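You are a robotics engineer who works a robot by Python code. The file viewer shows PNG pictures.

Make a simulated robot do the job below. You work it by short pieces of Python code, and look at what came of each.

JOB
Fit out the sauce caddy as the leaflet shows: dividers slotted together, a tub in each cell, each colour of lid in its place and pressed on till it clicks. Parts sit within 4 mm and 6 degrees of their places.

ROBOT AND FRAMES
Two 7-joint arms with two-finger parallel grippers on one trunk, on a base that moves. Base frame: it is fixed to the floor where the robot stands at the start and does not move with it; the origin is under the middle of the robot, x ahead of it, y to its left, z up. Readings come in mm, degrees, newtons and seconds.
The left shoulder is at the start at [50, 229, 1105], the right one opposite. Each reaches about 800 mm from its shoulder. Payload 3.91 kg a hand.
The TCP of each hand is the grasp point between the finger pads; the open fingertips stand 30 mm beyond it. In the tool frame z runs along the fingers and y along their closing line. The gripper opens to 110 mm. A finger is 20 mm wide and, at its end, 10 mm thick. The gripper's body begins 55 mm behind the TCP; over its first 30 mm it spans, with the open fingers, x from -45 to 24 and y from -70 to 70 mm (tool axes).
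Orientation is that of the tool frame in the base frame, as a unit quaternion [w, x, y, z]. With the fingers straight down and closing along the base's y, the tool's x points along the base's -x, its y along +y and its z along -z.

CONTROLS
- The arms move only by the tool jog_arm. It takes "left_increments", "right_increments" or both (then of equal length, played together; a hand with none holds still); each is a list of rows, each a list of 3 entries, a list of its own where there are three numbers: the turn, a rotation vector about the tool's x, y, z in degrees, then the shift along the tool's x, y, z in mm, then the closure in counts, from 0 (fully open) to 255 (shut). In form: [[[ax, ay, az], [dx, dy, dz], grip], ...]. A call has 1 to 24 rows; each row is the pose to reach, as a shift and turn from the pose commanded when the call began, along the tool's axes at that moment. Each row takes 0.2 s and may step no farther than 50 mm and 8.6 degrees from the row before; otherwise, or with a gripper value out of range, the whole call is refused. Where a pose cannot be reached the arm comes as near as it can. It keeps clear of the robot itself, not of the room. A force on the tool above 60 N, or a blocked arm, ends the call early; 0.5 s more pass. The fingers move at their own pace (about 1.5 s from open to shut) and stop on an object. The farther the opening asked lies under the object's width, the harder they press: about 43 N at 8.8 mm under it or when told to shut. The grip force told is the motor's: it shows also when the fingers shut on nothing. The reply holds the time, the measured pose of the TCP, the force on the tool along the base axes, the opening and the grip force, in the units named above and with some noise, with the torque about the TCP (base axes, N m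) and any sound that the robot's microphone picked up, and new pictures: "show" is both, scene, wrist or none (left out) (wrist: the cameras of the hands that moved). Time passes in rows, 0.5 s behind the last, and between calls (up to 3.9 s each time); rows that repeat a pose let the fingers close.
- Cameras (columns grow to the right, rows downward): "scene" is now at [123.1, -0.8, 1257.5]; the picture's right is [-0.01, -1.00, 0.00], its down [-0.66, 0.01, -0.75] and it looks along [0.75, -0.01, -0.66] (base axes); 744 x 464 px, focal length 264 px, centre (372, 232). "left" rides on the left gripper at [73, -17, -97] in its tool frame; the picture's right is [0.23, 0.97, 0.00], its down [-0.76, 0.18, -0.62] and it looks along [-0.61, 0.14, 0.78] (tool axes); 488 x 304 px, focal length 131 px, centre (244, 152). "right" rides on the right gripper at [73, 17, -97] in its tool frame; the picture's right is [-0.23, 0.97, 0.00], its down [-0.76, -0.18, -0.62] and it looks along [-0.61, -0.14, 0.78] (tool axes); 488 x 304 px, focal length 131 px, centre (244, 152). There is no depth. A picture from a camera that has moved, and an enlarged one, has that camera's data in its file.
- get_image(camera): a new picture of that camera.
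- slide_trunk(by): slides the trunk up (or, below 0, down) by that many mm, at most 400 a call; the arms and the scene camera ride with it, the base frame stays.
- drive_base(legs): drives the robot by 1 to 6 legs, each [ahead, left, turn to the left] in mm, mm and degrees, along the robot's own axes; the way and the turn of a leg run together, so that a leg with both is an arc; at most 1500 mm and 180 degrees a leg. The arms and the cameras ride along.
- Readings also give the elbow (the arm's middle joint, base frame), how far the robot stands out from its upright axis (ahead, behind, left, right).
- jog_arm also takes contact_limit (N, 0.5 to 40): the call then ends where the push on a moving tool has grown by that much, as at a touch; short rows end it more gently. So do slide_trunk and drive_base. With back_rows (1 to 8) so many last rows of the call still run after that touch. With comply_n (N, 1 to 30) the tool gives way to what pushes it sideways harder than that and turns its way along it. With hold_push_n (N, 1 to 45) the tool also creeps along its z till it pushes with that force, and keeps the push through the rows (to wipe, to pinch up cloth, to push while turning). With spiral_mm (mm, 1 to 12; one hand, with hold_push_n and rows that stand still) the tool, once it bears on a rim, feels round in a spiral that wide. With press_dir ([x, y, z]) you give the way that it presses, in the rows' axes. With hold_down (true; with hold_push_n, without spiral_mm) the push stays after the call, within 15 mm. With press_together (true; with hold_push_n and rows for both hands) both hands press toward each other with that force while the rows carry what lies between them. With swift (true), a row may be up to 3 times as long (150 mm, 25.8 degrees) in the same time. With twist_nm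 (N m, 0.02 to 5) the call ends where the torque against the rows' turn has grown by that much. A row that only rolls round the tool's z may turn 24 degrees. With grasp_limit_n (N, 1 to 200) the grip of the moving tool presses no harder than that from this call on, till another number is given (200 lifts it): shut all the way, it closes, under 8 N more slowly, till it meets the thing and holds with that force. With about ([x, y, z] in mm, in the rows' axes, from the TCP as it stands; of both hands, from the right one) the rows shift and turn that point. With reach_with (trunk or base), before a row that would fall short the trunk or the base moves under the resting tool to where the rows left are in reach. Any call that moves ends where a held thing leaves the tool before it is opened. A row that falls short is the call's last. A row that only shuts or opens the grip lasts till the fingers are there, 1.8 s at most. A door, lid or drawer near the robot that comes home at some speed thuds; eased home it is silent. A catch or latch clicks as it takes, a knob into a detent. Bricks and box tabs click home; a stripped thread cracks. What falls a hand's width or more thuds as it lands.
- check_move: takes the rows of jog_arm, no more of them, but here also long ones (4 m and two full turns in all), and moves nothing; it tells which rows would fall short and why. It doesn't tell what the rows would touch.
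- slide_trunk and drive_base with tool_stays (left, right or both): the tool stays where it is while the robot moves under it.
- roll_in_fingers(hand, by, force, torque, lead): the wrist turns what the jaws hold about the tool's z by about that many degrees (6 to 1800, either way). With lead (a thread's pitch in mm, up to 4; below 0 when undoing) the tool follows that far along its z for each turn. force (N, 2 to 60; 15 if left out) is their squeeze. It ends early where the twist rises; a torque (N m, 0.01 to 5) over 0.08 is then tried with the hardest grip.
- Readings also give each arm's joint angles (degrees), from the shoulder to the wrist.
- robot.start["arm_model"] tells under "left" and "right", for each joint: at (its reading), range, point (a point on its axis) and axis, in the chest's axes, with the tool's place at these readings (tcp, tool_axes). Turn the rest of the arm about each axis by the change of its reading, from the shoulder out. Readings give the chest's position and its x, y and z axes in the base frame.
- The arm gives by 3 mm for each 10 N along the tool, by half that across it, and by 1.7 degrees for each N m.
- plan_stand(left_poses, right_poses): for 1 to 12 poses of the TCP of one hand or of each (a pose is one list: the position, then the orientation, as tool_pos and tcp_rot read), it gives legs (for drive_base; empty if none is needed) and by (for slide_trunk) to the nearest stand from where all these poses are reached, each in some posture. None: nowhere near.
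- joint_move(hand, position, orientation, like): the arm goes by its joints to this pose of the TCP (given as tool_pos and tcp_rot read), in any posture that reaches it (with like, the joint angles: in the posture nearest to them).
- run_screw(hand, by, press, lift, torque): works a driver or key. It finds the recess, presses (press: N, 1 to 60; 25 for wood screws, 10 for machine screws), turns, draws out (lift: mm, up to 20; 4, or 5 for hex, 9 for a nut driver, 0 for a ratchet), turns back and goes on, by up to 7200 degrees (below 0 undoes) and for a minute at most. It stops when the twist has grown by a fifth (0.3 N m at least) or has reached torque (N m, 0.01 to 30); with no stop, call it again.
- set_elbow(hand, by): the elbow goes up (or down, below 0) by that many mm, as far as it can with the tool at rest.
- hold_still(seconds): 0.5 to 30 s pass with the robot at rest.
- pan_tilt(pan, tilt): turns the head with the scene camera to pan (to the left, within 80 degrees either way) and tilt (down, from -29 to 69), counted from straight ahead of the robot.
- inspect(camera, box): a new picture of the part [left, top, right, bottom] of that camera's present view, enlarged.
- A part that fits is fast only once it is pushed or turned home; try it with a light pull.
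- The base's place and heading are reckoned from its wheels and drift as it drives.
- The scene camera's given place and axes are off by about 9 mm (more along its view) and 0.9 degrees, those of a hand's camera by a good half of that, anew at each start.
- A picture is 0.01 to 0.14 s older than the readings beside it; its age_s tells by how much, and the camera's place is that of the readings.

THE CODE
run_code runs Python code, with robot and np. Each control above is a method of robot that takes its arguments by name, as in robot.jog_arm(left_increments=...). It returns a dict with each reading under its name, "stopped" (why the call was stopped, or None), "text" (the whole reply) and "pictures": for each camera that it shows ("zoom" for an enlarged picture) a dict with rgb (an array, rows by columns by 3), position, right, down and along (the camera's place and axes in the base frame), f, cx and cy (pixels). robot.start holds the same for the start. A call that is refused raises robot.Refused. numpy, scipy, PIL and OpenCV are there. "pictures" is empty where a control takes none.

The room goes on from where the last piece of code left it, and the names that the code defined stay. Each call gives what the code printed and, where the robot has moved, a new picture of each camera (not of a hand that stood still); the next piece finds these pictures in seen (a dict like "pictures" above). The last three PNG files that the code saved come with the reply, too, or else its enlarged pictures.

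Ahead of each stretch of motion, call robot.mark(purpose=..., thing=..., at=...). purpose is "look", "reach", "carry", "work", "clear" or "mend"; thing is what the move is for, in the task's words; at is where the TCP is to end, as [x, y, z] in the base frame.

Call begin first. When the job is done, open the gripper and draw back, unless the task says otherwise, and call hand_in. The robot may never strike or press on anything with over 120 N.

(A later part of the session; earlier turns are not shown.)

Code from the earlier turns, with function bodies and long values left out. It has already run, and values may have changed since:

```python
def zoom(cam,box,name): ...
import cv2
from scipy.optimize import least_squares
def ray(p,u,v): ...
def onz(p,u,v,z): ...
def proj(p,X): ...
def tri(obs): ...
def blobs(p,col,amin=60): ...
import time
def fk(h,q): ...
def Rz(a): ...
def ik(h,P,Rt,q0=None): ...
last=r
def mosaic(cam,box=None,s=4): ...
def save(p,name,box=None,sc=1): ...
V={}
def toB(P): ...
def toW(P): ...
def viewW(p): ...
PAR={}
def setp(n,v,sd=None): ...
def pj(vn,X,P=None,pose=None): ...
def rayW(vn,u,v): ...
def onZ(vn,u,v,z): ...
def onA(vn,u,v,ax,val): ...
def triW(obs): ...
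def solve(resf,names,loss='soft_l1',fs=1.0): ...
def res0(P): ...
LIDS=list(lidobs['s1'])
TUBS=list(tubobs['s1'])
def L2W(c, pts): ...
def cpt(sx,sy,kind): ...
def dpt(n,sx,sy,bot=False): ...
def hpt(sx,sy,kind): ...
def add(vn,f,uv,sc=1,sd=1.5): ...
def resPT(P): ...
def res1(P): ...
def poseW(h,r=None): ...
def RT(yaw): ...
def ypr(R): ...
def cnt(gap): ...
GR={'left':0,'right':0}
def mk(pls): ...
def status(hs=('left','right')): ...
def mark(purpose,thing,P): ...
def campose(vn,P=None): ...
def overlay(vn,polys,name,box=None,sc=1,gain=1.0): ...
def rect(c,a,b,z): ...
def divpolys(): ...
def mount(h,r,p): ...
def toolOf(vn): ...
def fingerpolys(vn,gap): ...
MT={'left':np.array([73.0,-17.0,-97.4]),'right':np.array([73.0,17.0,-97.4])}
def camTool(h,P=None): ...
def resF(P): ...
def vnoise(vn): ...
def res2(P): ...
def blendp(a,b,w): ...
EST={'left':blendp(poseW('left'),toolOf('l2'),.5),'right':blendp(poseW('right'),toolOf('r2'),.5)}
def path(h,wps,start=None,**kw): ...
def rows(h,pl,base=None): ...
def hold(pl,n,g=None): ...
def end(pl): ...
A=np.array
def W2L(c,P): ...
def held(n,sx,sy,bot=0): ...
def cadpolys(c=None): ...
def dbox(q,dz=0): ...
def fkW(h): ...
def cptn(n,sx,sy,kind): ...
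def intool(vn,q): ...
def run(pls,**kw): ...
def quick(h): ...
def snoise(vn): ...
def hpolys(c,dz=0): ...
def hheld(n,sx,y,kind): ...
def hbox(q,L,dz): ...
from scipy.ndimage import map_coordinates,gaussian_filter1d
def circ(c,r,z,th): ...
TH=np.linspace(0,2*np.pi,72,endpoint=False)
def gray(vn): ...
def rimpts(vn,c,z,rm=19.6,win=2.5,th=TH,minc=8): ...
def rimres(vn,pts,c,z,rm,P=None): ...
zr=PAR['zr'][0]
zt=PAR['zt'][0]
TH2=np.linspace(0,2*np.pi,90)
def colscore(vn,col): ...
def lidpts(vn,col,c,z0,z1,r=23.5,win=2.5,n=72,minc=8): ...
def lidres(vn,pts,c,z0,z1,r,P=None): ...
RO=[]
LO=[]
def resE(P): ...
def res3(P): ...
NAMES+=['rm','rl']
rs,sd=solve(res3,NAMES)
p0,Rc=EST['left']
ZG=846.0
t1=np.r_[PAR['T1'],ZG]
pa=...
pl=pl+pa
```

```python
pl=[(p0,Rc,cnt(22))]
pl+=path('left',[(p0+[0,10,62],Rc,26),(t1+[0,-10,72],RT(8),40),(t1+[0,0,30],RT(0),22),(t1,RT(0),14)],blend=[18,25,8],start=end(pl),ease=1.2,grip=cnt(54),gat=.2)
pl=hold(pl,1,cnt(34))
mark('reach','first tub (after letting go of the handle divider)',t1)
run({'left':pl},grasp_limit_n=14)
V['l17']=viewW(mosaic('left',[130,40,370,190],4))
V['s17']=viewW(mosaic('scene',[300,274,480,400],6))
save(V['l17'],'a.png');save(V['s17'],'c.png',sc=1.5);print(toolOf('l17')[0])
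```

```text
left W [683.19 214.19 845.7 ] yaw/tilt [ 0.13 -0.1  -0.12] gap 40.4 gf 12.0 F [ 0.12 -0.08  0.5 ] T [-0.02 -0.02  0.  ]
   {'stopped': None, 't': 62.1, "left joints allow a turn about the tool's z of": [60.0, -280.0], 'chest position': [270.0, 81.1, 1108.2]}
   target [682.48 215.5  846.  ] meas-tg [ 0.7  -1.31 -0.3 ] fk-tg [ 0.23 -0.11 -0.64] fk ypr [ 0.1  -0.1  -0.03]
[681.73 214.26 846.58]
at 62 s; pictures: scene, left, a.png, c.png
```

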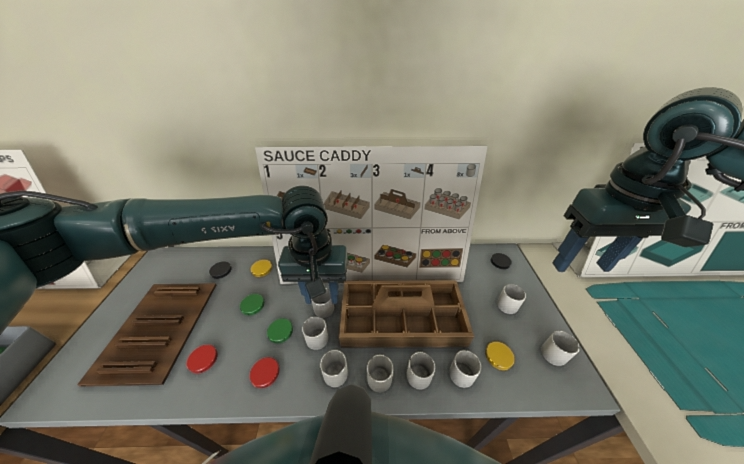

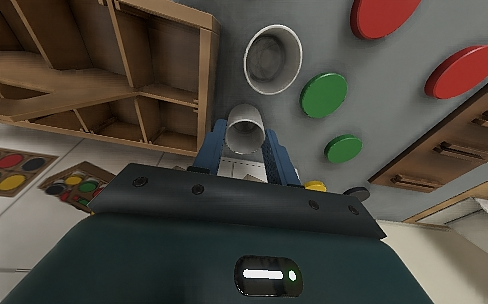

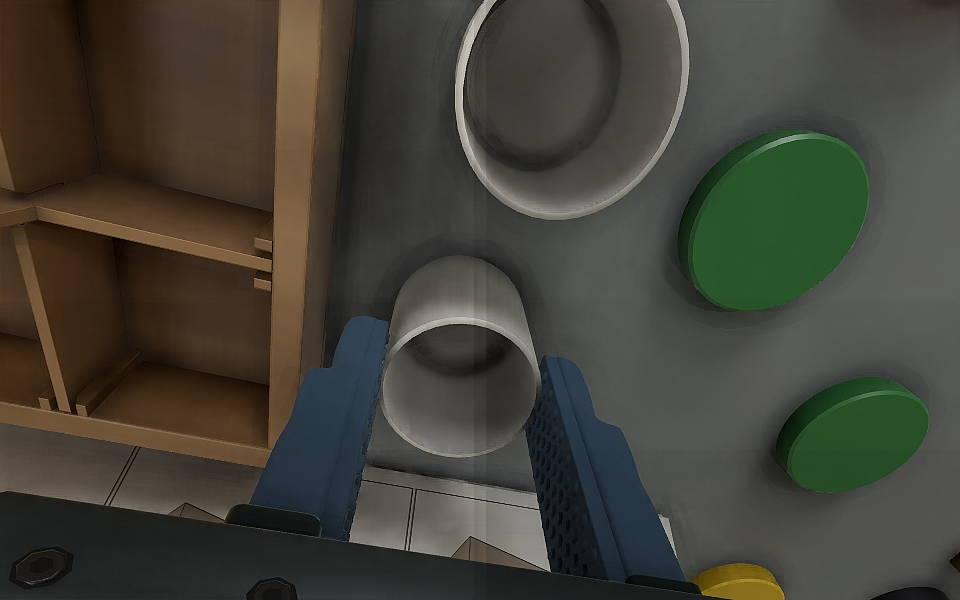

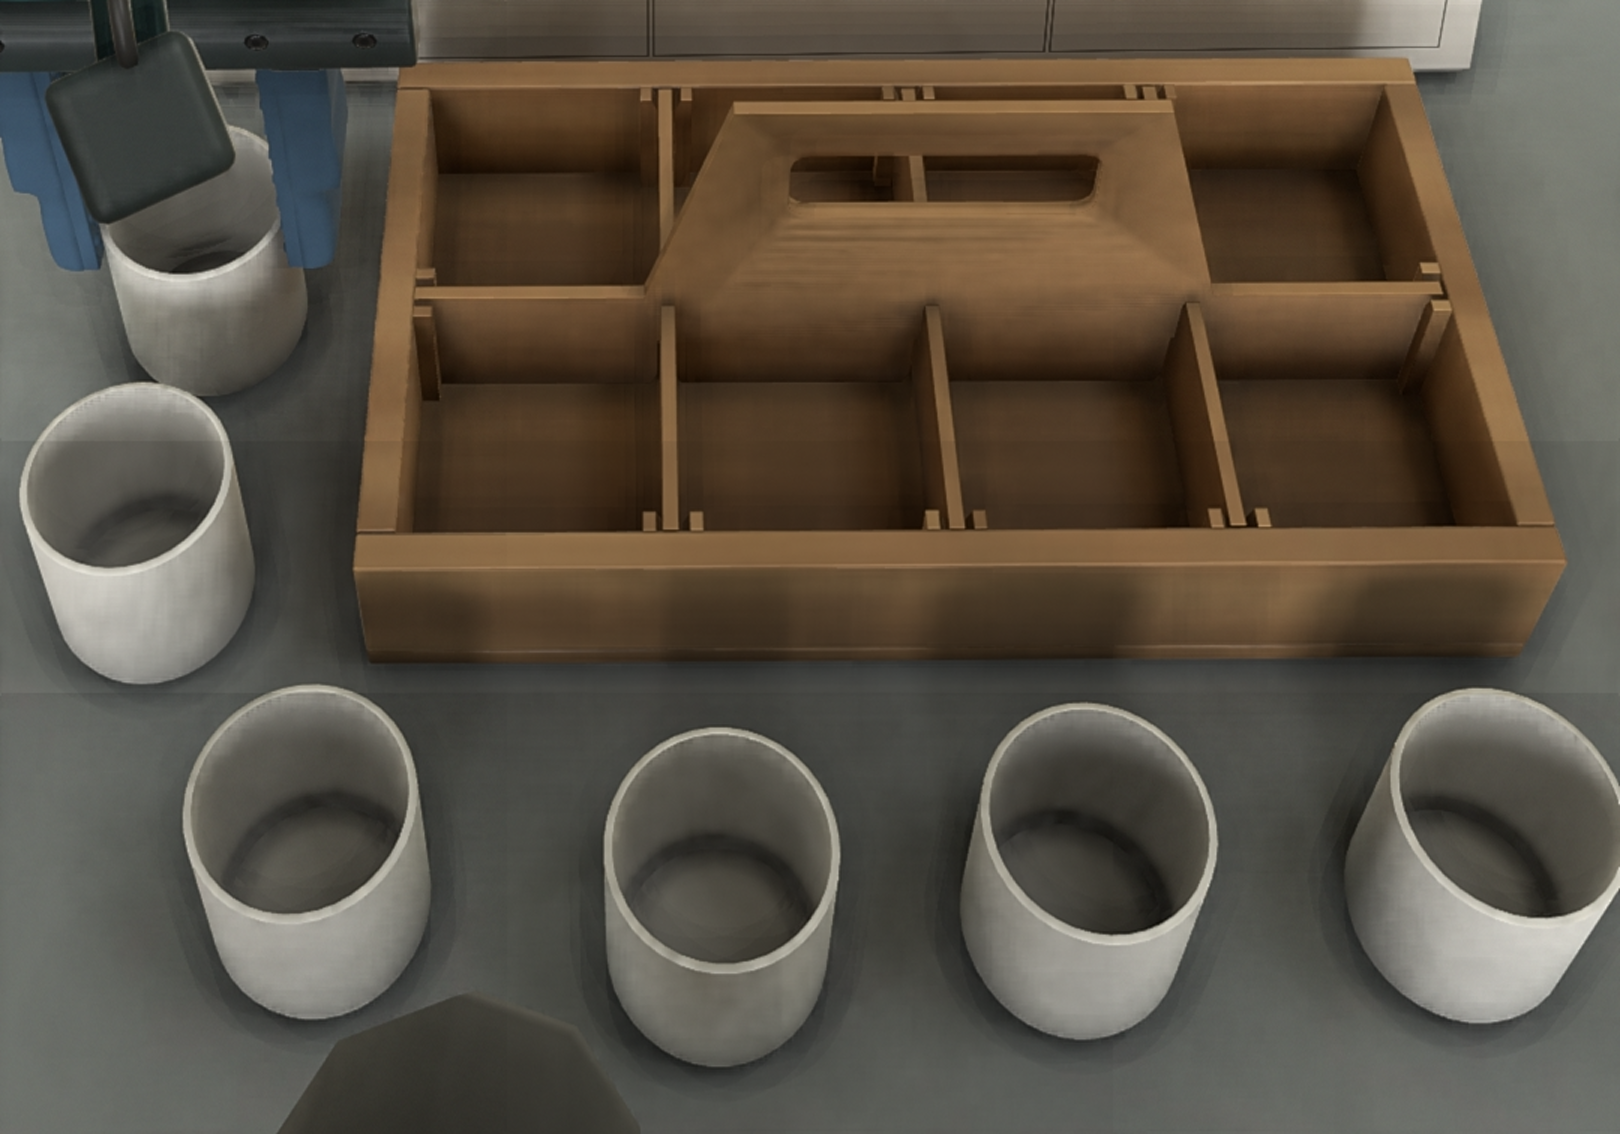

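```python
ZT=779.93;ZW=819.2;ZF=786.6;HT=47.14;HL=9.52;RM=20.19;RL=23.72
TUB={n:np.r_[PAR[n],ZT+HT] for n in TUBS}
LID={n:np.r_[PAR[n],ZT+HL] for n in LIDS}
PAR['CAD']=PAR['cad9'].copy()
def stamp(vn):
    V[vn]['hands']={h:(blendp(poseW(h),fkW(h),.3),last[h+'_finger_gap']) for h in('left','right')}
def look(cam,box,s,name=None):
    vn=name or '%s%d'%(cam[0],100+len(V));V[vn]=viewW(mosaic(cam,box,s));stamp(vn)
    sdv=[.15,.15,.15,1,1,1] if cam=='scene' else [.08,.08,.08,.6,.6,.6]
    setp('v_'+vn,np.zeros(6),sdv);return vn
def occl(vn,X,skip=(),mg=1.5):
    X=np.asarray(X,float);R,t=campose(vn);d=t-X;L=np.linalg.norm(d,axis=1);d=d/L[:,None]
    s=np.r_[np.arange(1,60,1.),np.arange(60,420,3.)];Q=X[:,None]+d[:,None]*s[None,:,None];ok=s[None]<L[:,None]-22
    o=np.zeros(Q.shape[:2],bool)
    for h,((P,Rt),gap) in V[vn]['hands'].items():
        T=(Q-P)@Rt;x,y,z=T[...,0],T[...,1],T[...,2];ay=np.abs(y)-gap/2
        o|=(np.abs(x)<10.5+mg)&(ay>-mg*.5)&(z<30+mg)&(z>-56)&(ay<np.where(z>12,10,18)+mg)
        o|=(x>-46)&(x<25+mg)&(np.abs(y)<64)&(z<-50)&(z>-260)
        if V[vn]['cam']!=h: o|=(np.linalg.norm(T-(MT[h]+[5,0,-6]),axis=-1)<27)
    for n,c in TUB.items():
        if n not in skip: o|=(np.hypot(Q[...,0]-c[0],Q[...,1]-c[1])<21+mg)&(Q[...,2]<c[2]+mg*.5)&(Q[...,2]>c[2]-HT)
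    for n,c in LID.items():
        if n not in skip: o|=(np.hypot(Q[...,0]-c[0],Q[...,1]-c[1])<RL+mg)&(Q[...,2]<c[2]+mg*.5)&(Q[...,2]>c[2]-HL-1)
    o=(o&ok).any(1)
    Xl=W2L(PAR['CAD'],X);tl=W2L(PAR['CAD'],t)
    for xx in(-1.5,1.5):
        u=(xx-Xl[:,0])/(tl[0]-Xl[:,0]);Y=Xl+u[:,None]*(tl-Xl)
        o|=(u>0)&(u<1)&(Y[:,2]>ZW+.5)&(Y[:,2]<883.3+mg)&(np.abs(Y[:,1])<60-16*(Y[:,2]-ZW)/64+mg)
    return o
def cadedges():
    a,b,w=62.82,120.07,7.63;E=[]
    for s in(1,-1):
        for aa,L,sg in((a,b-3,1),(a-w,b-w-3,-1)):
            for y in np.arange(-L,L,3.):
                if sg<0 and min(abs(y-k) for k in(-57,0,57))<8: continue
                E.append(([s*aa,y,ZW],[s*sg,0,0],[0,1,0]))
        for bb,L,sg in((b,a-3,1),(b-w,a-w-3,-1)):
            for x in np.arange(-L,L,2.):
                if sg<0 and abs(x)<8: continue
                E.append(([x,s*bb,ZW],[0,s*sg,0],[1,0,0]))
    return [np.array(e,float) for e in zip(*E)]
CE=cadedges()
def cadpts(vn,win=2.5,minc=10):
    p=V[vn]
    if 'b' not in p: p['b']=cv2.GaussianBlur(p['rgb'].astype(np.float32),(0,0),0.8)
    im=p['b'];H,W=im.shape[:2];c=PAR['CAD'];Rc_=Rz(c[2]);X=L2W(c,CE[0]);N=CE[1]@Rc_.T;T=CE[2]@Rc_.T
    R,t=campose(vn);ok=((X-t)@R[:,2]>25)&~occl(vn,X,mg=3.5)
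    ds=np.arange(-win-.5,win+.501,.1);out=[]
    for i in np.where(ok)[0]:
        uv=pj(vn,X[i]+ds[:,None,None]*N[i]+A([-1,0,1.])[None,:,None]*T[i],pose=(R,t))
        if uv.min()<3 or uv[...,0].max()>W-3 or uv[...,1].max()>H-3: continue
        if np.linalg.norm(uv[0,1]-uv[-1,1])/(ds[-1]-ds[0])<1.2: continue
        pr=np.stack([map_coordinates(im[...,k],[uv[...,1]-.5,uv[...,0]-.5],order=1).mean(1) for k in range(3)],1)
        df=pr[8:]-pr[:-8];g=np.linalg.norm(df,axis=1)+2*np.abs(df[:,0]-df[:,2]);j=int(np.argmax(g))
        if g[j]<minc or j in(0,len(g)-1): continue
        lo=j;hi=j
        while lo>0 and g[lo-1]>.7*g[j]: lo-=1
        while hi<len(g)-1 and g[hi+1]>.7*g[j]: hi+=1
        j=int(round((lo+hi)/2));out.append((i,*uv[j+4,1]))
    return A(out).reshape(-1,3)
def planepts(vn,uv,z,P=None):
    p=V[vn];R,t=campose(vn,P)
    d=np.stack([(uv[:,0]-p['cx'])/p['f'],(uv[:,1]-p['cy'])/p['f'],np.ones(len(uv))],1)@R.T
    return t+d*((z-t[2])/d[:,2])[:,None]
def cadres(vn,pts,P):
    i=pts[:,0].astype(int);return ((W2L(P['CAD'],planepts(vn,pts[:,1:],ZW,P))-CE[0][i])*CE[1][i]).sum(1)
def tubpts(vn,n,win=2.5):
    c=TUB[n];th=TH[~occl(vn,circ(c,RM,c[2],TH),skip=(n,),mg=1.5)]
    return rimpts(vn,c,c[2],RM,win,th)
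def lidpts2(vn,n,win=2.5,skip=()):
    c=LID[n];pts=lidpts(vn,n[0],c,c[2]-HL,c[2],RL,win)
    if len(pts)==0: return pts
    a=planepts(vn,pts[:,1:3],c[2]-1);b=planepts(vn,pts[:,1:3],c[2]-HL);e=(b-a)[:,:2];u=np.clip(-((a[:,:2]-c[:2])*e).sum(1)/((e*e).sum(1)+1e-9),0,1)
    X=a+u[:,None]*(b-a);return pts[~occl(vn,X,skip=(n,)+tuple(skip),mg=1.0)]
ONTUB={}
def fit(vns,free=(),cad=False,zfree=(),ignore=(),wins=(3,1.2),verbose=True):
    """fit view poses on static things; 'free' things (tubs, lids) and the caddy get new places"""
    ZS={}
    for n in free:
        c=(TUB if n in TUB else LID)[n];setp('o_'+n,c,[5,5,zfree[n] if n in zfree else .01])
    if cad: setp('CAD',PAR['CAD'],[2,2,1])
    for win in wins:
        obs=[]
        for vn in vns:
            obs.append(('c',vn,None,cadpts(vn,win)))
            for n in TUB:
                if n not in ignore and n not in ONTUB.values(): obs.append(('t',vn,n,tubpts(vn,n,win)))
            for n in LID:
                if n not in ignore: obs.append(('l',vn,n,lidpts2(vn,n,win,skip=(ONTUB.get(n),))))
        obs=[o for o in obs if len(o[3])>=8]
        def parts(P):
            r=[]
            for k,vn,n,pts in obs:
                if k=='c': r.append(cadres(vn,pts,P));continue
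                c=P['o_'+n] if n in free else (TUB if k=='t' else LID)[n]
                r.append(rimres(vn,pts,c,c[2],RM,P) if k=='t' else lidres(vn,pts,c,c[2]-HL,c[2],RL,P))
            return r
        rs,sd=solve(lambda P:np.concatenate(parts(P))/.25*.5,['v_'+v for v in vns]+['o_'+n for n in free]+(['CAD'] if cad else []),loss='cauchy',fs=.5)
        for n in free: (TUB if n in TUB else LID)[n]=PAR['o_'+n].copy()
    if verbose:
        print('  ',' '.join('%s/%s:%d(%.2f)'%(o[1],o[2] or 'cad',len(o[3]),np.median(np.abs(r))) for o,r in zip(obs,parts(PAR))))
        for v in vns: print('   view',v,PAR['v_'+v])
        for n in free: print('  ',n,PAR['o_'+n],'sd',sd['o_'+n],'in caddy',W2L(PAR['CAD'],PAR['o_'+n]))
        if cad: print('   CAD',PAR['CAD'],sd['CAD'])
def toolFit(vn):
    h=V[vn]['cam'];Rc_,tc=campose(vn);Rm,tm=camTool(h);R=Rc_@Rm.T;return tc-R@tm,R
def allpolys():
    c=PAR['CAD'];o=[rect(c,62.82,120.07,ZW),rect(c,55.19,112.44,ZW)]
    o+=[circ(t,21,t[2],TH2) for n,t in TUB.items() if n not in ONTUB.values()]+[circ(t,RL,t[2]-dz,TH2) for t in LID.values() for dz in(1,HL)]
    return o
for vn,sdv in(('s17',[.15,.15,.15,1,1,1]),('l17',[.08,.08,.08,.6,.6,.6])): stamp(vn);setp('v_'+vn,np.zeros(6),sdv)
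t0=time.time();fit(['s17','l17'],free=['T1'],cad=True);print(time.time()-t0,toolFit('l17')[0],ypr(toolFit('l17')[1]))
overlay('l17',allpolys(),'a.png',None,1.5,1.2)
```

```text
s17/cad:468(0.11) s17/T2:71(0.10) s17/T3:72(0.09) s17/T4:72(0.10) s17/T5:72(0.01) s17/T6:56(0.10) l17/cad:91(0.09) l17/T1:50(0.07) l17/T2:49(0.11) l17/gA:72(0.07) l17/gB:72(0.04) l17/kL:9(0.08)
   view s17 [-0.29 -0.01  0.02  0.17 -2.26  1.09]
   view l17 [ 0.02  0.05  0.14 -0.54  0.01  0.36]
   T1 [682.17 213.91 827.07] sd [0.12 0.16 0.01] in caddy [ 18.94 161.79 827.07]
   CAD [662.36  52.23  -0.31] [0.08 0.08 0.04]
8.536622762680054 [682.03 213.88 846.28] [ 0.12 -0.12  0.04]
at 62 s; pictures: a.png
```

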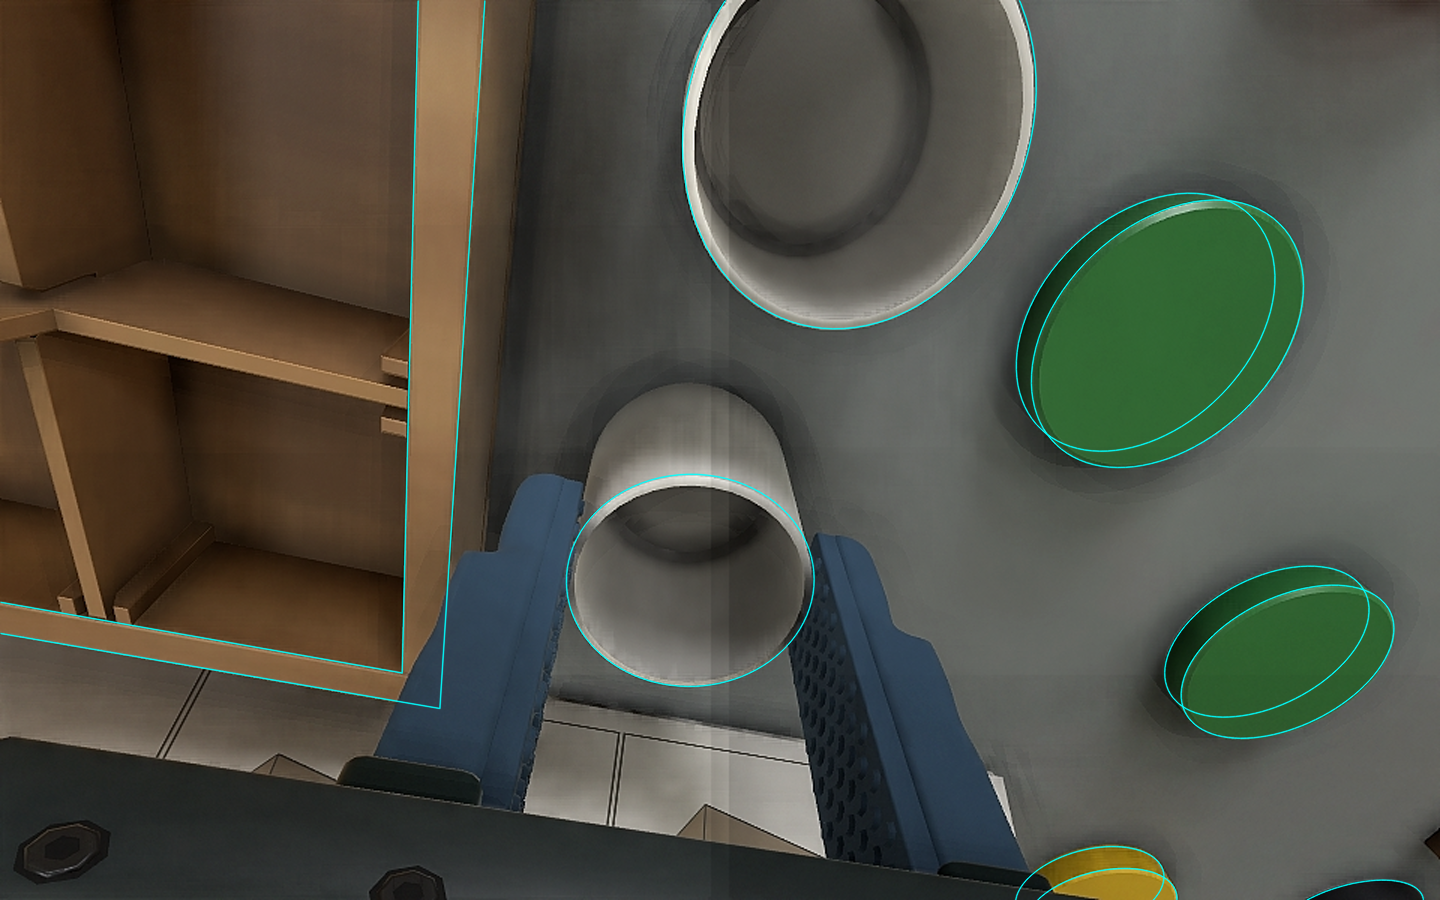

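```python
HELD={}
def cell(sx,y,z=0): return L2W(PAR['CAD'],[sx*28.5,y,z])
def grabbed(h,n,vn):
    P,R=toolFit(vn);c=(TUB if n in TUB else LID)[n];HELD[h]=(n,R.T@(c-P));EST[h]=blendp(EST[h],(P,R),.5);print('   held',n,'in tool',HELD[h][1])
def predict(h):
    n,o=HELD[h];P,R=blendp(poseW(h),fkW(h),.3);(TUB if n in TUB else LID)[n]=P+R@o
HB={'left':[122,40,366,190],'right':[122,40,366,190]}
def carry_tub(h,sx,y,label,zc=903,via=None,bx=0):
    n,o=HELD[h];p0,Rc=EST[h];Rt=RT(PAR['CAD'][2])
    tg=cell(sx,y,ZF+HT+5)-Rt@o
    top=tg.copy();top[2]=zc;top[0]+=bx
    up=p0.copy();up[2]=zc
    wps=[(up,Rc,26)]+([(A([via[0],via[1],zc]),Rt,40)] if via is not None else [])+[(top,Rt,36),(tg+[0,0,20],Rt,16),(tg,Rt,11)]
    pl=path(h,wps,blend=[14]+([25] if via is not None else [])+[13,4],ease=1.3)
    mark('carry',label,tg-[0,0,5]);print('rows',len(pl))
    run({h:pl});predict(h)
    vn=look(h,HB[h],4);fit([vn],free=[n],zfree={n:.3});P,R=toolFit(vn)
    err=TUB[n]-cell(sx,y,ZF+HT);print('   ERR',err,'in tool',R.T@(TUB[n]-P),'tool',P)
    overlay(vn,allpolys(),'a.png',None,1.3,1.2)
    return err
grabbed('left','T1','l17')
err=carry_tub('left',1,28.5,'first tub',via=(694,160),bx=1.5)
```

```text
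held T1 in tool [-0.19  0.02 19.21]
rows 11
left W [690.64  80.35 855.6 ] yaw/tilt [-0.44  0.01 -0.11] gap 40.3 gf 11.8 F [-0.16  0.89  0.4 ] T [ 0.02 -0.03 -0.01]
   {'stopped': None, 't': 64.7, "left joints allow a turn about the tool's z of": [70.0, -280.0], 'chest position': [269.6, 79.1, 1110.2]}
   target [690.83  80.56 857.95] meas-tg [-0.19 -0.21 -2.35] fk-tg [ 0.21 -0.79 -2.91] fk ypr [-0.39 -0.09 -0.12]
   l141/cad:161(0.10) l141/T1:26(0.01)
   view l141 [-0.01  0.04  0.05  0.98  0.44  0.54]
   T1 [691.42  81.58 836.22] sd [0.31 0.27 0.3 ] in caddy [ 28.9   29.51 836.22]
   ERR [0.41 1.01 2.48] in tool [-0.94  0.11 19.79] tool [690.48  81.5  856.01]
at 65 s; pictures: scene, left, a.png
```

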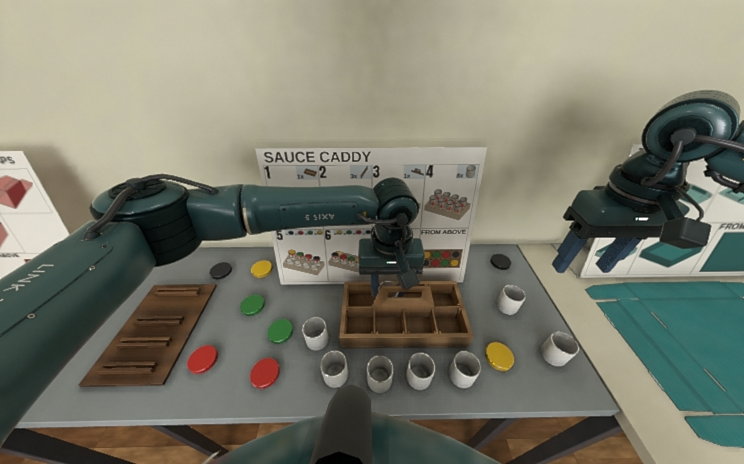

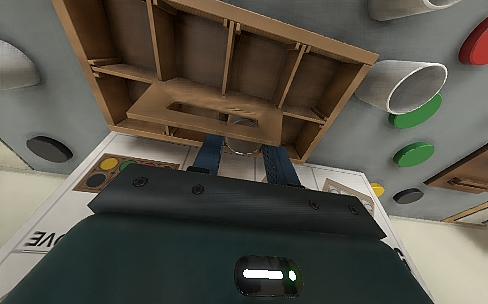

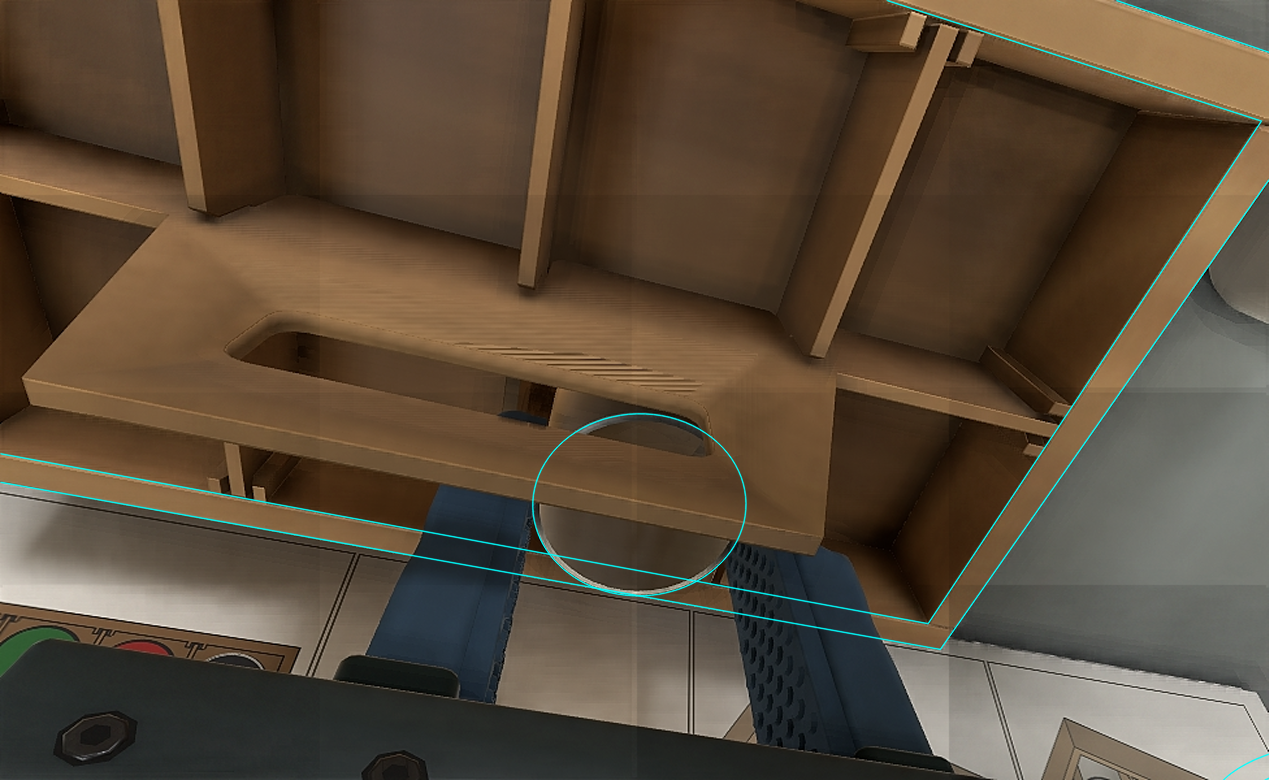

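```python
def setdown(h,err,label,gap=48.5,extra=0.7):
    p0,Rc=EST[h];tg=p0-A([err[0]*.8,err[1]*.8,err[2]+extra])
    mark('carry',label,tg)
    pl=path(h,[(tg,Rc,3)],ease=.5);pl=hold(hold(pl,1),1,cnt(gap))
    n,o=HELD.pop(h)
    run({h:pl});P,R=blendp(poseW(h),fkW(h),.3);TUB[n]=P+R@o;TUB[n][2]=ZF+HT
def fetch_tub(h,n,label,zc=884,via=None,other=None,gap=54):
    p0,Rc=EST[h];t1=np.r_[TUB[n][:2],ZG];up=p0.copy();up[2]=max(zc,p0[2]);top=t1.copy();top[2]=zc
    wps=([(up,Rc,24)] if up[2]>p0[2]+3 else [])+([(A([via[0],via[1],via[2] if len(via)>2 else zc]),RT(0),40)] if via is not None else [])+[(top,RT(0),38),(t1+[0,0,16],RT(0),16),(t1,RT(0),12)]
    pl=path(h,wps,blend=[12]*(len(wps)-3)+[14,4],ease=1.2,grip=cnt(gap),gat=.25)
    pl=hold(pl,1,cnt(34));print('rows',len(pl))
    mark('reach',label,t1)
    run({h:pl,**(other or {})},grasp_limit_n=14)
    vn=look(h,HB[h],4);fit([vn],free=[n]);grabbed(h,n,vn)
    overlay(vn,allpolys(),'b.png',None,1,1.2)
def carry_tub(h,sx,y,label,zc=903,via=None,bx=0):
    n,o=HELD[h];p0,Rc=EST[h];Rt=RT(PAR['CAD'][2])
    tg=cell(sx,y,ZF+HT+5)-Rt@o
    top=tg.copy();top[2]=zc;top[0]+=bx
    up=p0.copy();up[2]=zc
    wps=[(up,Rc,26)]+([(A([via[0],via[1],zc]),Rt,40)] if via is not None else [])+[(top,Rt,36),(tg+[0,0,20],Rt,16),(tg,Rt,11)]
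    pl=path(h,wps,blend=[12]+([25] if via is not None else [])+[12,4],ease=1.3)
    mark('carry',label,tg-[0,0,5]);print('rows',len(pl))
    run({h:pl});predict(h)
    vn=look(h,HB[h],4);fit([vn],ignore=[n]);P,R=toolFit(vn);TUB[n]=P+R@o
    fit([vn],free=[n],zfree={n:.2});P,R=toolFit(vn)
    err=TUB[n]-cell(sx,y,ZF+HT);print('   ERR',err,'in tool',R.T@(TUB[n]-P),'tool',P)
    overlay(vn,allpolys(),'a.png',None,1.3,1.2)
    return err
setdown('left',A([-.2,.5,3.0]),'first tub')
fetch_tub('left','T2','second tub (after letting go of the first)',via=(692,160))
```

```text
left W [690.43  81.53 852.7 ] yaw/tilt [-0.44  0.01 -0.11] gap 47.9 gf 0.1 F [-0.78  0.37  0.1 ] T [-0.    0.02  0.02]
   {'stopped': None, 't': 65.8, "left joints allow a turn about the tool's z of": [70.0, -290.0], 'chest position': [269.6, 79.0, 1110.2]}
   target [690.92  80.08 853.43] meas-tg [-0.49  1.45 -0.73] fk-tg [ 0.87 -0.61 -1.61] fk ypr [-0.35 -0.03 -0.13]
rows 11
left W [615.66 217.62 847.3 ] yaw/tilt [ 0.02 -0.24  0.09] gap 40.8 gf 11.1 F [ 0.28  0.15 -0.3 ] T [-0.04  0.03 -0.03]
   {'stopped': None, 't': 69.4, "left joints allow a turn about the tool's z of": [70.0, -270.0], 'chest position': [269.6, 79.1, 1110.2]}
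   target [616.21 218.76 846.  ] meas-tg [-0.54 -1.15  1.3 ] fk-tg [ 0.71 -2.31  0.01] fk ypr [ 0.15 -0.1   0.12]
   l142/cad:48(0.09) l142/T2:47(0.12) l142/T3:41(0.10) l142/rB:72(0.06) l142/gA:39(0.07) l142/gB:47(0.04)
   view l142 [-0.05  0.05 -0.08 -0.52  0.73  0.59]
   T2 [616.25 217.31 827.07] sd [0.12 0.18 0.01] in caddy [-47.   164.83 827.07]
   held T2 in tool [-0.43  0.03 20.53]
at 69 s; pictures: scene, left, b.png
```

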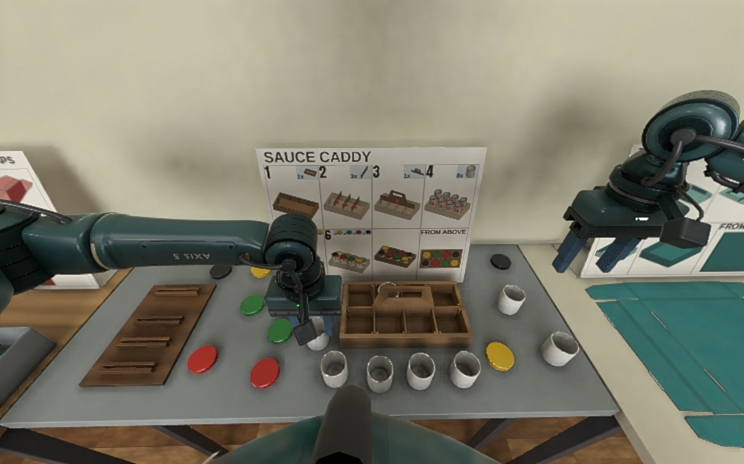

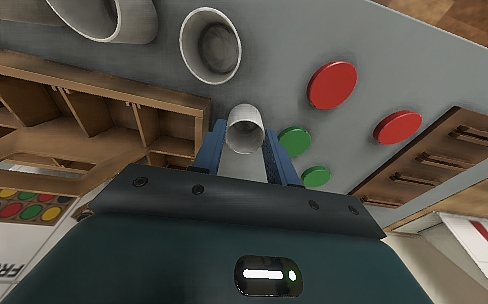

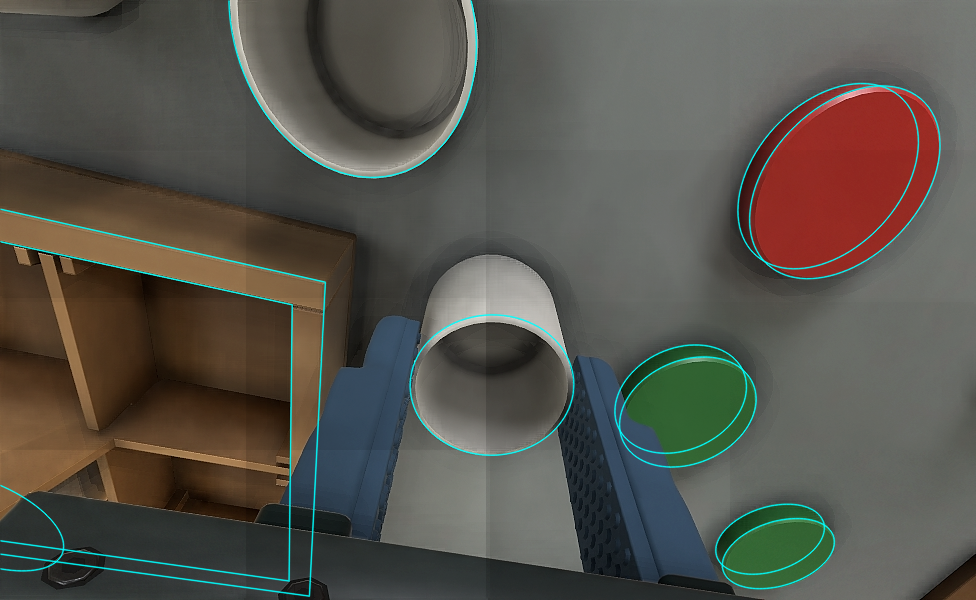

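```python
err=carry_tub('left',1,86.3,'second tub')
```

```text
rows 10
left W [692.46 139.16 859.8 ] yaw/tilt [-0.21  0.09  0.24] gap 40.5 gf 12.3 F [-0.16 -0.23  0.  ] T [ 0.01 -0.02 -0.02]
   {'stopped': None, 't': 71.8, "left joints allow a turn about the tool's z of": [60.0, -280.0], 'chest position': [269.6, 79.1, 1110.2]}
   target [690.89 138.34 859.27] meas-tg [1.56 0.82 0.53] fk-tg [ 1.39 -1.06 -0.02] fk ypr [-0.37  0.1   0.28]
   l143/cad:99(0.10) l143/T1:26(0.20) l143/gB:23(0.04) l143/yL:27(0.09)
   view l143 [-0.02  0.03  0.1   0.01 -0.53  0.32]
   l143/cad:99(0.10) l143/T1:26(0.19) l143/T2:56(0.18) l143/gB:23(0.04) l143/yL:26(0.08)
   view l143 [-0.01  0.05  0.11 -0.03 -0.5   0.46]
   T2 [692.31 138.54 840.33] sd [0.19 0.16 0.19] in caddy [ 29.49  86.47 840.33]
   ERR [0.99 0.16 6.59] in tool [-0.51  0.03 20.33] tool [691.69 138.4  860.65]
at 72 s; pictures: scene, left, a.png
```

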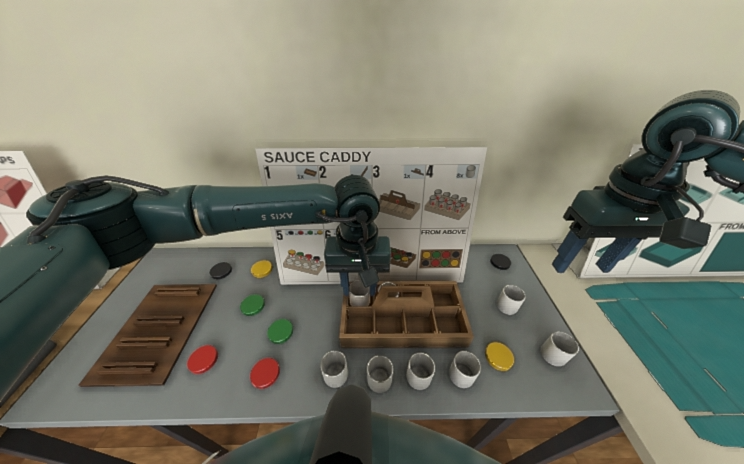

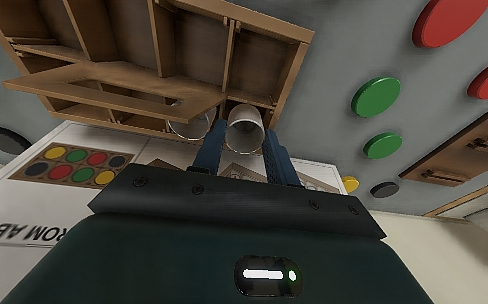

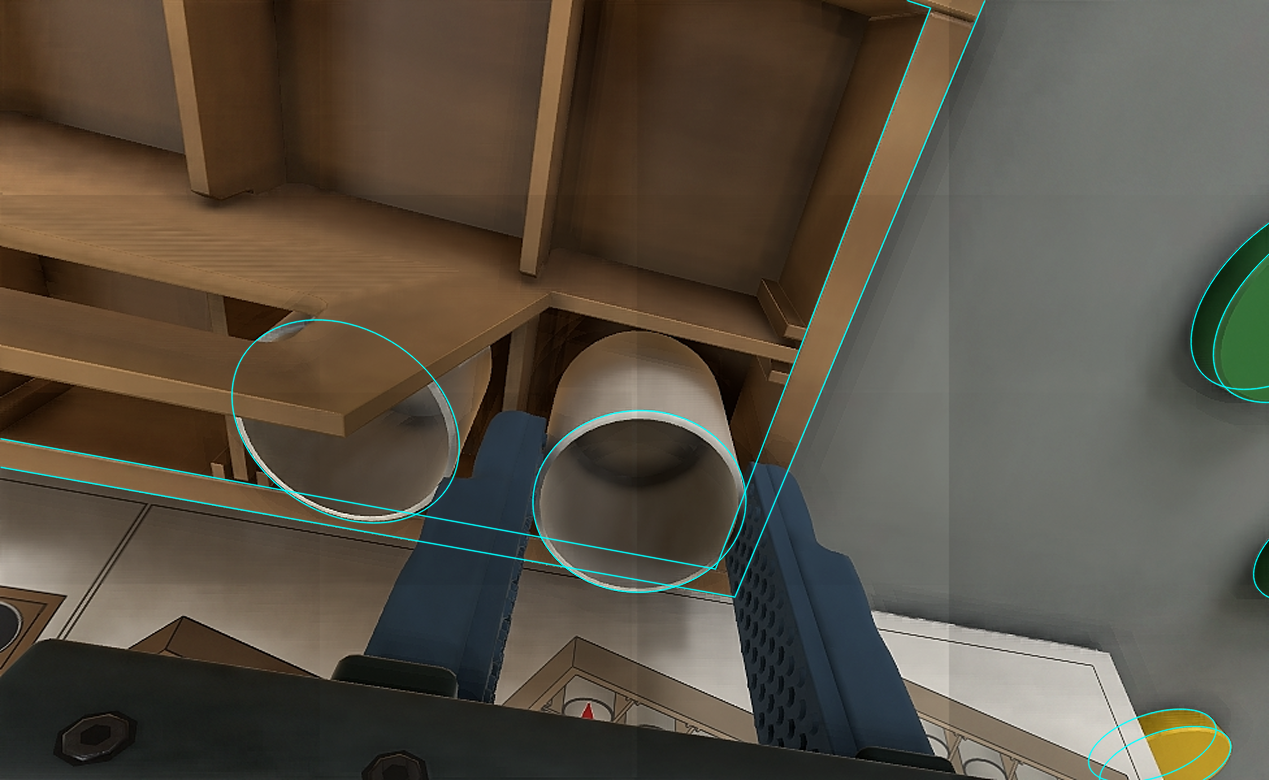

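```python
setdown('left',err,'second tub',gap=47.5)
fetch_tub('left','T3','third tub (after letting go of the second)',via=(680,172))
```

```text
left W [692.65 139.19 851.  ] yaw/tilt [-0.33  0.09  0.24] gap 47.5 gf 0.0 F [-0.06 -0.21  0.  ] T [ 0.03 -0.02 -0.01]
   {'stopped': None, 't': 73.1, "left joints allow a turn about the tool's z of": [60.0, -290.0], 'chest position': [269.5, 79.1, 1110.2]}
   target [690.65 138.49 852.17] meas-tg [ 2.    0.7  -1.17] fk-tg [ 0.83 -0.5  -2.36] fk ypr [-0.44  0.21  0.22]
rows 11
left W [550.73 178.14 845.3 ] yaw/tilt [-0.1   0.24 -0.09] gap 40.2 gf 12.7 F [ 0.4  -0.54  0.1 ] T [ 0.02 -0.01  0.  ]
   {'stopped': None, 't': 76.6, "left joints allow a turn about the tool's z of": [90.0, -260.0], 'chest position': [269.1, 79.7, 1108.0]}
   target [552.71 177.61 846.  ] meas-tg [-1.97  0.53 -0.7 ] fk-tg [-2.13  0.5  -0.41] fk ypr [ 0.01  0.16 -0.09]
   l144/T3:44(0.13) l144/T4:72(0.01) l144/rB:72(0.07) l144/gB:21(0.13)
   view l144 [ 0.01 -0.01 -0.1  -0.2   0.37  1.28]
   T3 [552.92 177.88 827.07] sd [0.13 0.19 0.01] in caddy [-110.11  125.06  827.07]
   held T3 in tool [-2.95  0.03 19.4 ]
at 77 s; pictures: scene, left, b.png
```

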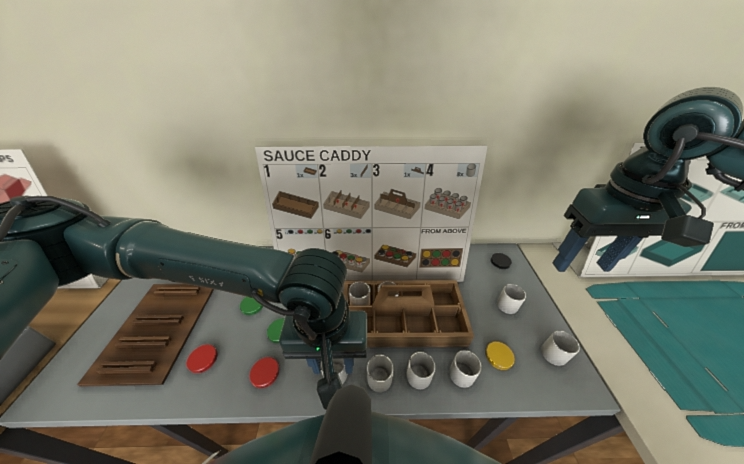

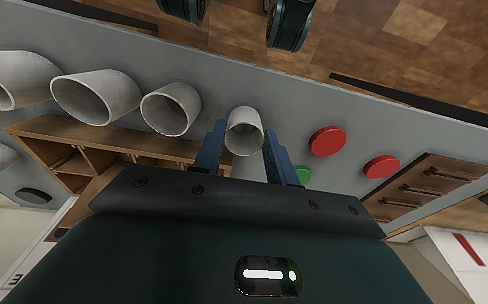

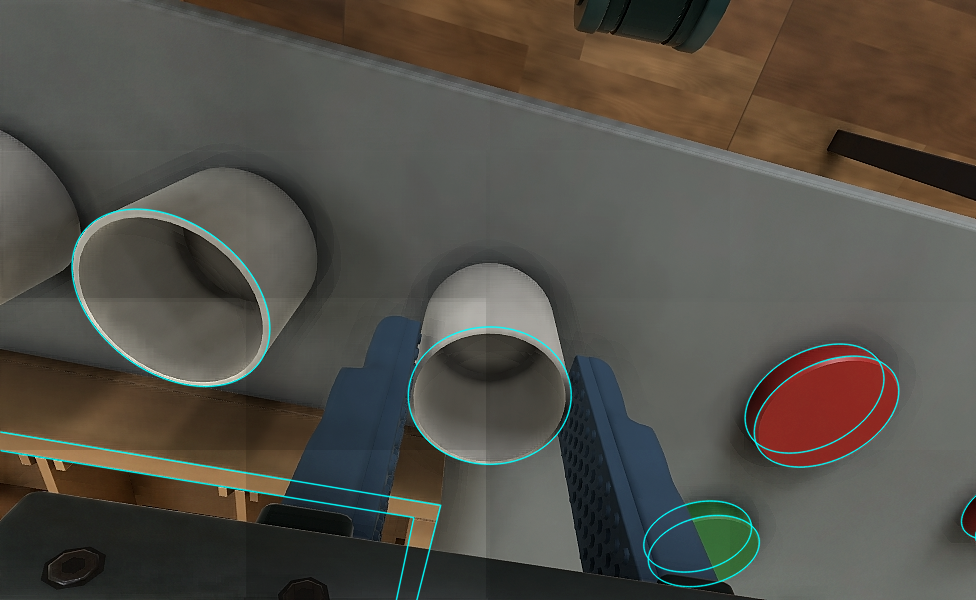

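```python
err=carry_tub('left',-1,86.3,'third tub')
```

```text
rows 9
left W [632.4 137.1 856.3] yaw/tilt [-0.55 -0.11 -0.01] gap 40.3 gf 11.4 F [ 0.21  0.54 -0.4 ] T [-0.01 -0.01  0.02]
   {'stopped': None, 't': 78.9, "left joints allow a turn about the tool's z of": [80.0, -270.0], 'chest position': [269.9, 81.3, 1112.8]}
   target [631.37 138.67 858.14] meas-tg [ 1.03 -1.57 -1.84] fk-tg [ 0.95 -0.54 -0.04] fk ypr [-0.52 -0.14  0.  ]
   l145/cad:106(0.09) l145/gA:49(0.08) l145/gB:68(0.07)
   view l145 [ 0.07 -0.   -0.08  0.36  0.55  0.43]
   l145/cad:106(0.11) l145/T3:55(0.07) l145/gA:49(0.08) l145/gB:68(0.07)
   view l145 [ 0.07  0.02 -0.06  0.35  0.5   0.6 ]
   T3 [634.61 136.76 838.37] sd [0.17 0.19 0.19] in caddy [-28.21  84.39 838.37]
   ERR [ 0.28 -1.91  4.63] in tool [-2.84  0.02 19.18] tool [631.77 136.76 857.55]
at 79 s; pictures: scene, left, a.png
```

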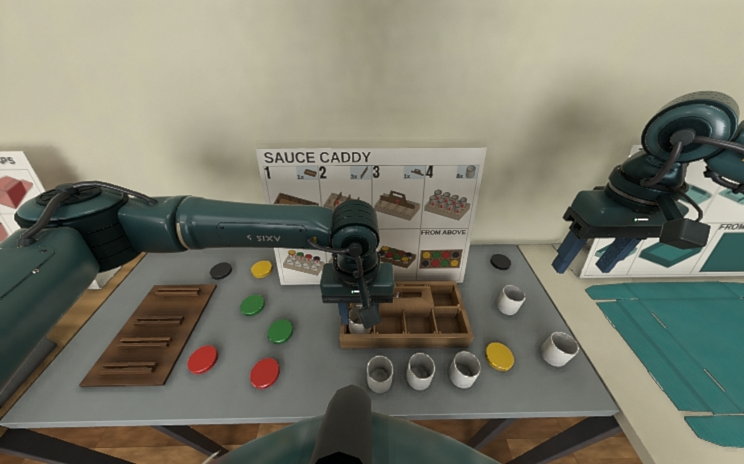

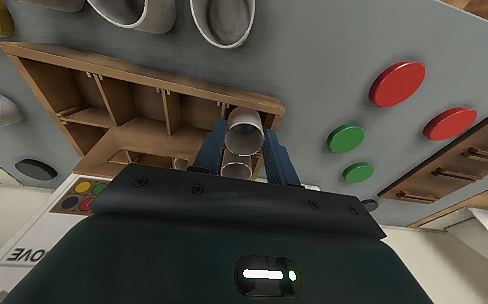

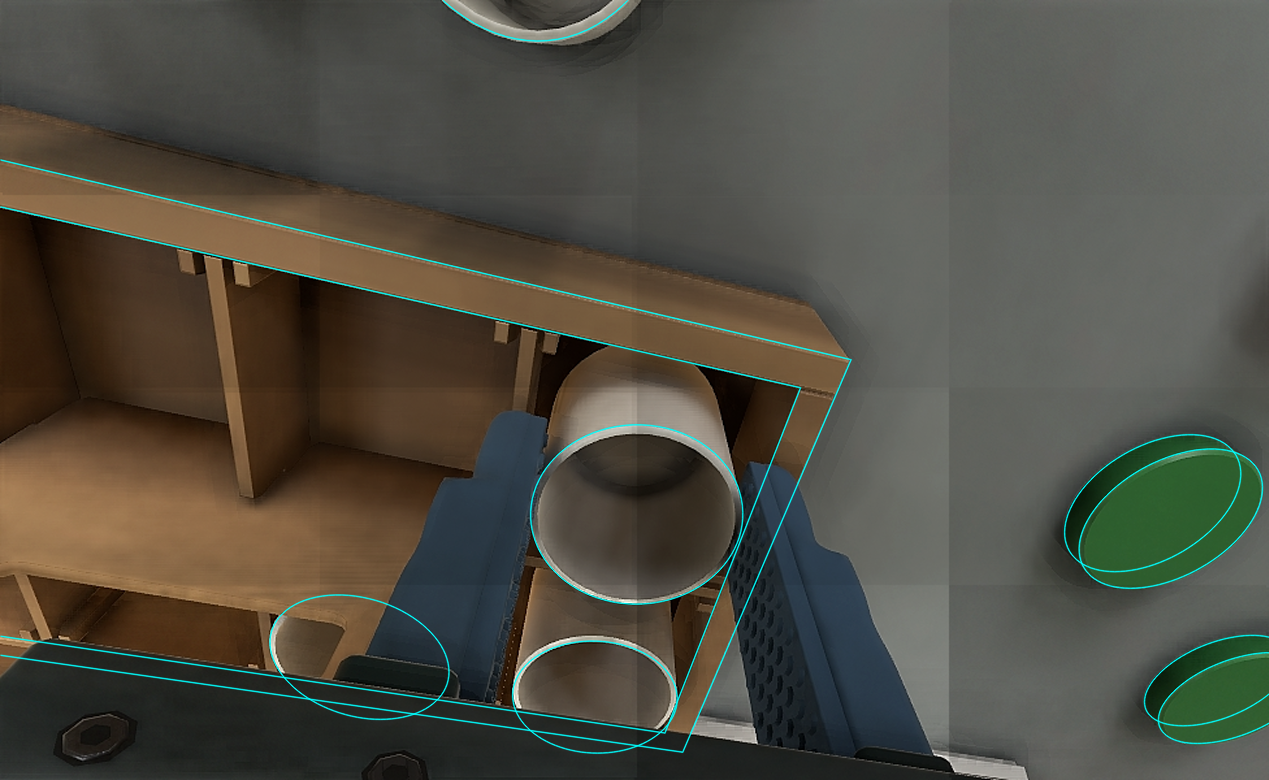

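```python
setdown('left',err,'third tub',gap=48)
fetch_tub('left','T4','fourth tub (after letting go of the third)',zc=880)
if 39<last['left_finger_gap']<42 and abs(HELD['left'][1][0])<4: err=carry_tub('left',-1,29,'fourth tub',bx=-1.5)
```

```text
left W [632.65 140.29 851.2 ] yaw/tilt [-0.21 -0.11 -0.01] gap 48.1 gf 0.1 F [-0.17  0.38  0.9 ] T [-0.03  0.    0.04]
   {'stopped': None, 't': 80.1, "left joints allow a turn about the tool's z of": [80.0, -270.0], 'chest position': [269.9, 81.4, 1112.8]}
   target [631.51 139.65 852.16] meas-tg [ 1.14  0.64 -0.96] fk-tg [2.2  1.58 1.25] fk ypr [-0.32 -0.05 -0.04]
rows 9
left W [546.17 102.09 847.3 ] yaw/tilt [-0.21 -0.11 -0.01] gap 41.4 gf 12.1 F [-0.1  -0.02  0.2 ] T [ 0.01 -0.03  0.01]
   {'stopped': None, 't': 83.2, "left joints allow a turn about the tool's z of": [90.0, -250.0], 'chest position': [269.8, 79.4, 1109.5]}
   target [543.95 101.99 846.  ] meas-tg [2.22 0.1  1.3 ] fk-tg [2.52 0.94 1.73] fk ypr [-0.17 -0.09  0.06]
   l146/T4:51(0.10) l146/T5:72(0.00) l146/rB:32(0.07) l146/gB:37(0.06)
   view l146 [-0.01  0.01  0.   -0.15 -0.33  0.38]
   T4 [543.96 103.05 827.07] sd [0.12 0.19 0.01] in caddy [-118.67   50.18  827.07]
   held T4 in tool [ 1.51  0.05 20.64]
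rows 9
left W [634.88  79.86 858.3 ] yaw/tilt [-0.21 -0.11 -0.01] gap 41.4 gf 11.6 F [-1.27  0.28  0.3 ] T [-0.02 -0.01  0.  ]
   {'stopped': None, 't': 85.3, "left joints allow a turn about the tool's z of": [80.0, -270.0], 'chest position': [269.8, 79.4, 1109.5]}
   target [635.53  81.32 859.38] meas-tg [-0.65 -1.46 -1.08] fk-tg [-0.73 -2.13 -0.11] fk ypr [-0.21 -0.1  -0.01]
   l147/cad:142(0.10) l147/T3:45(0.73) l147/gB:18(0.08)
   view l147 [-0.02 -0.02 -0.03  0.65  0.64 -0.18]
   l147/cad:142(0.10) l147/T3:45(0.70) l147/T4:44(0.08) l147/gB:18(0.08)
   view l147 [-0.03 -0.02 -0.03  0.65  0.64 -0.18]
   T4 [631.95  79.65 838.75] sd [0.16 0.22 0.19] in caddy [-30.56  27.26 838.75]
   ERR [-2.06 -1.73  5.01] in tool [ 1.64  0.07 20.71] tool [633.61  79.58 859.45]
at 85 s; pictures: scene, left, b.png, a.png
```

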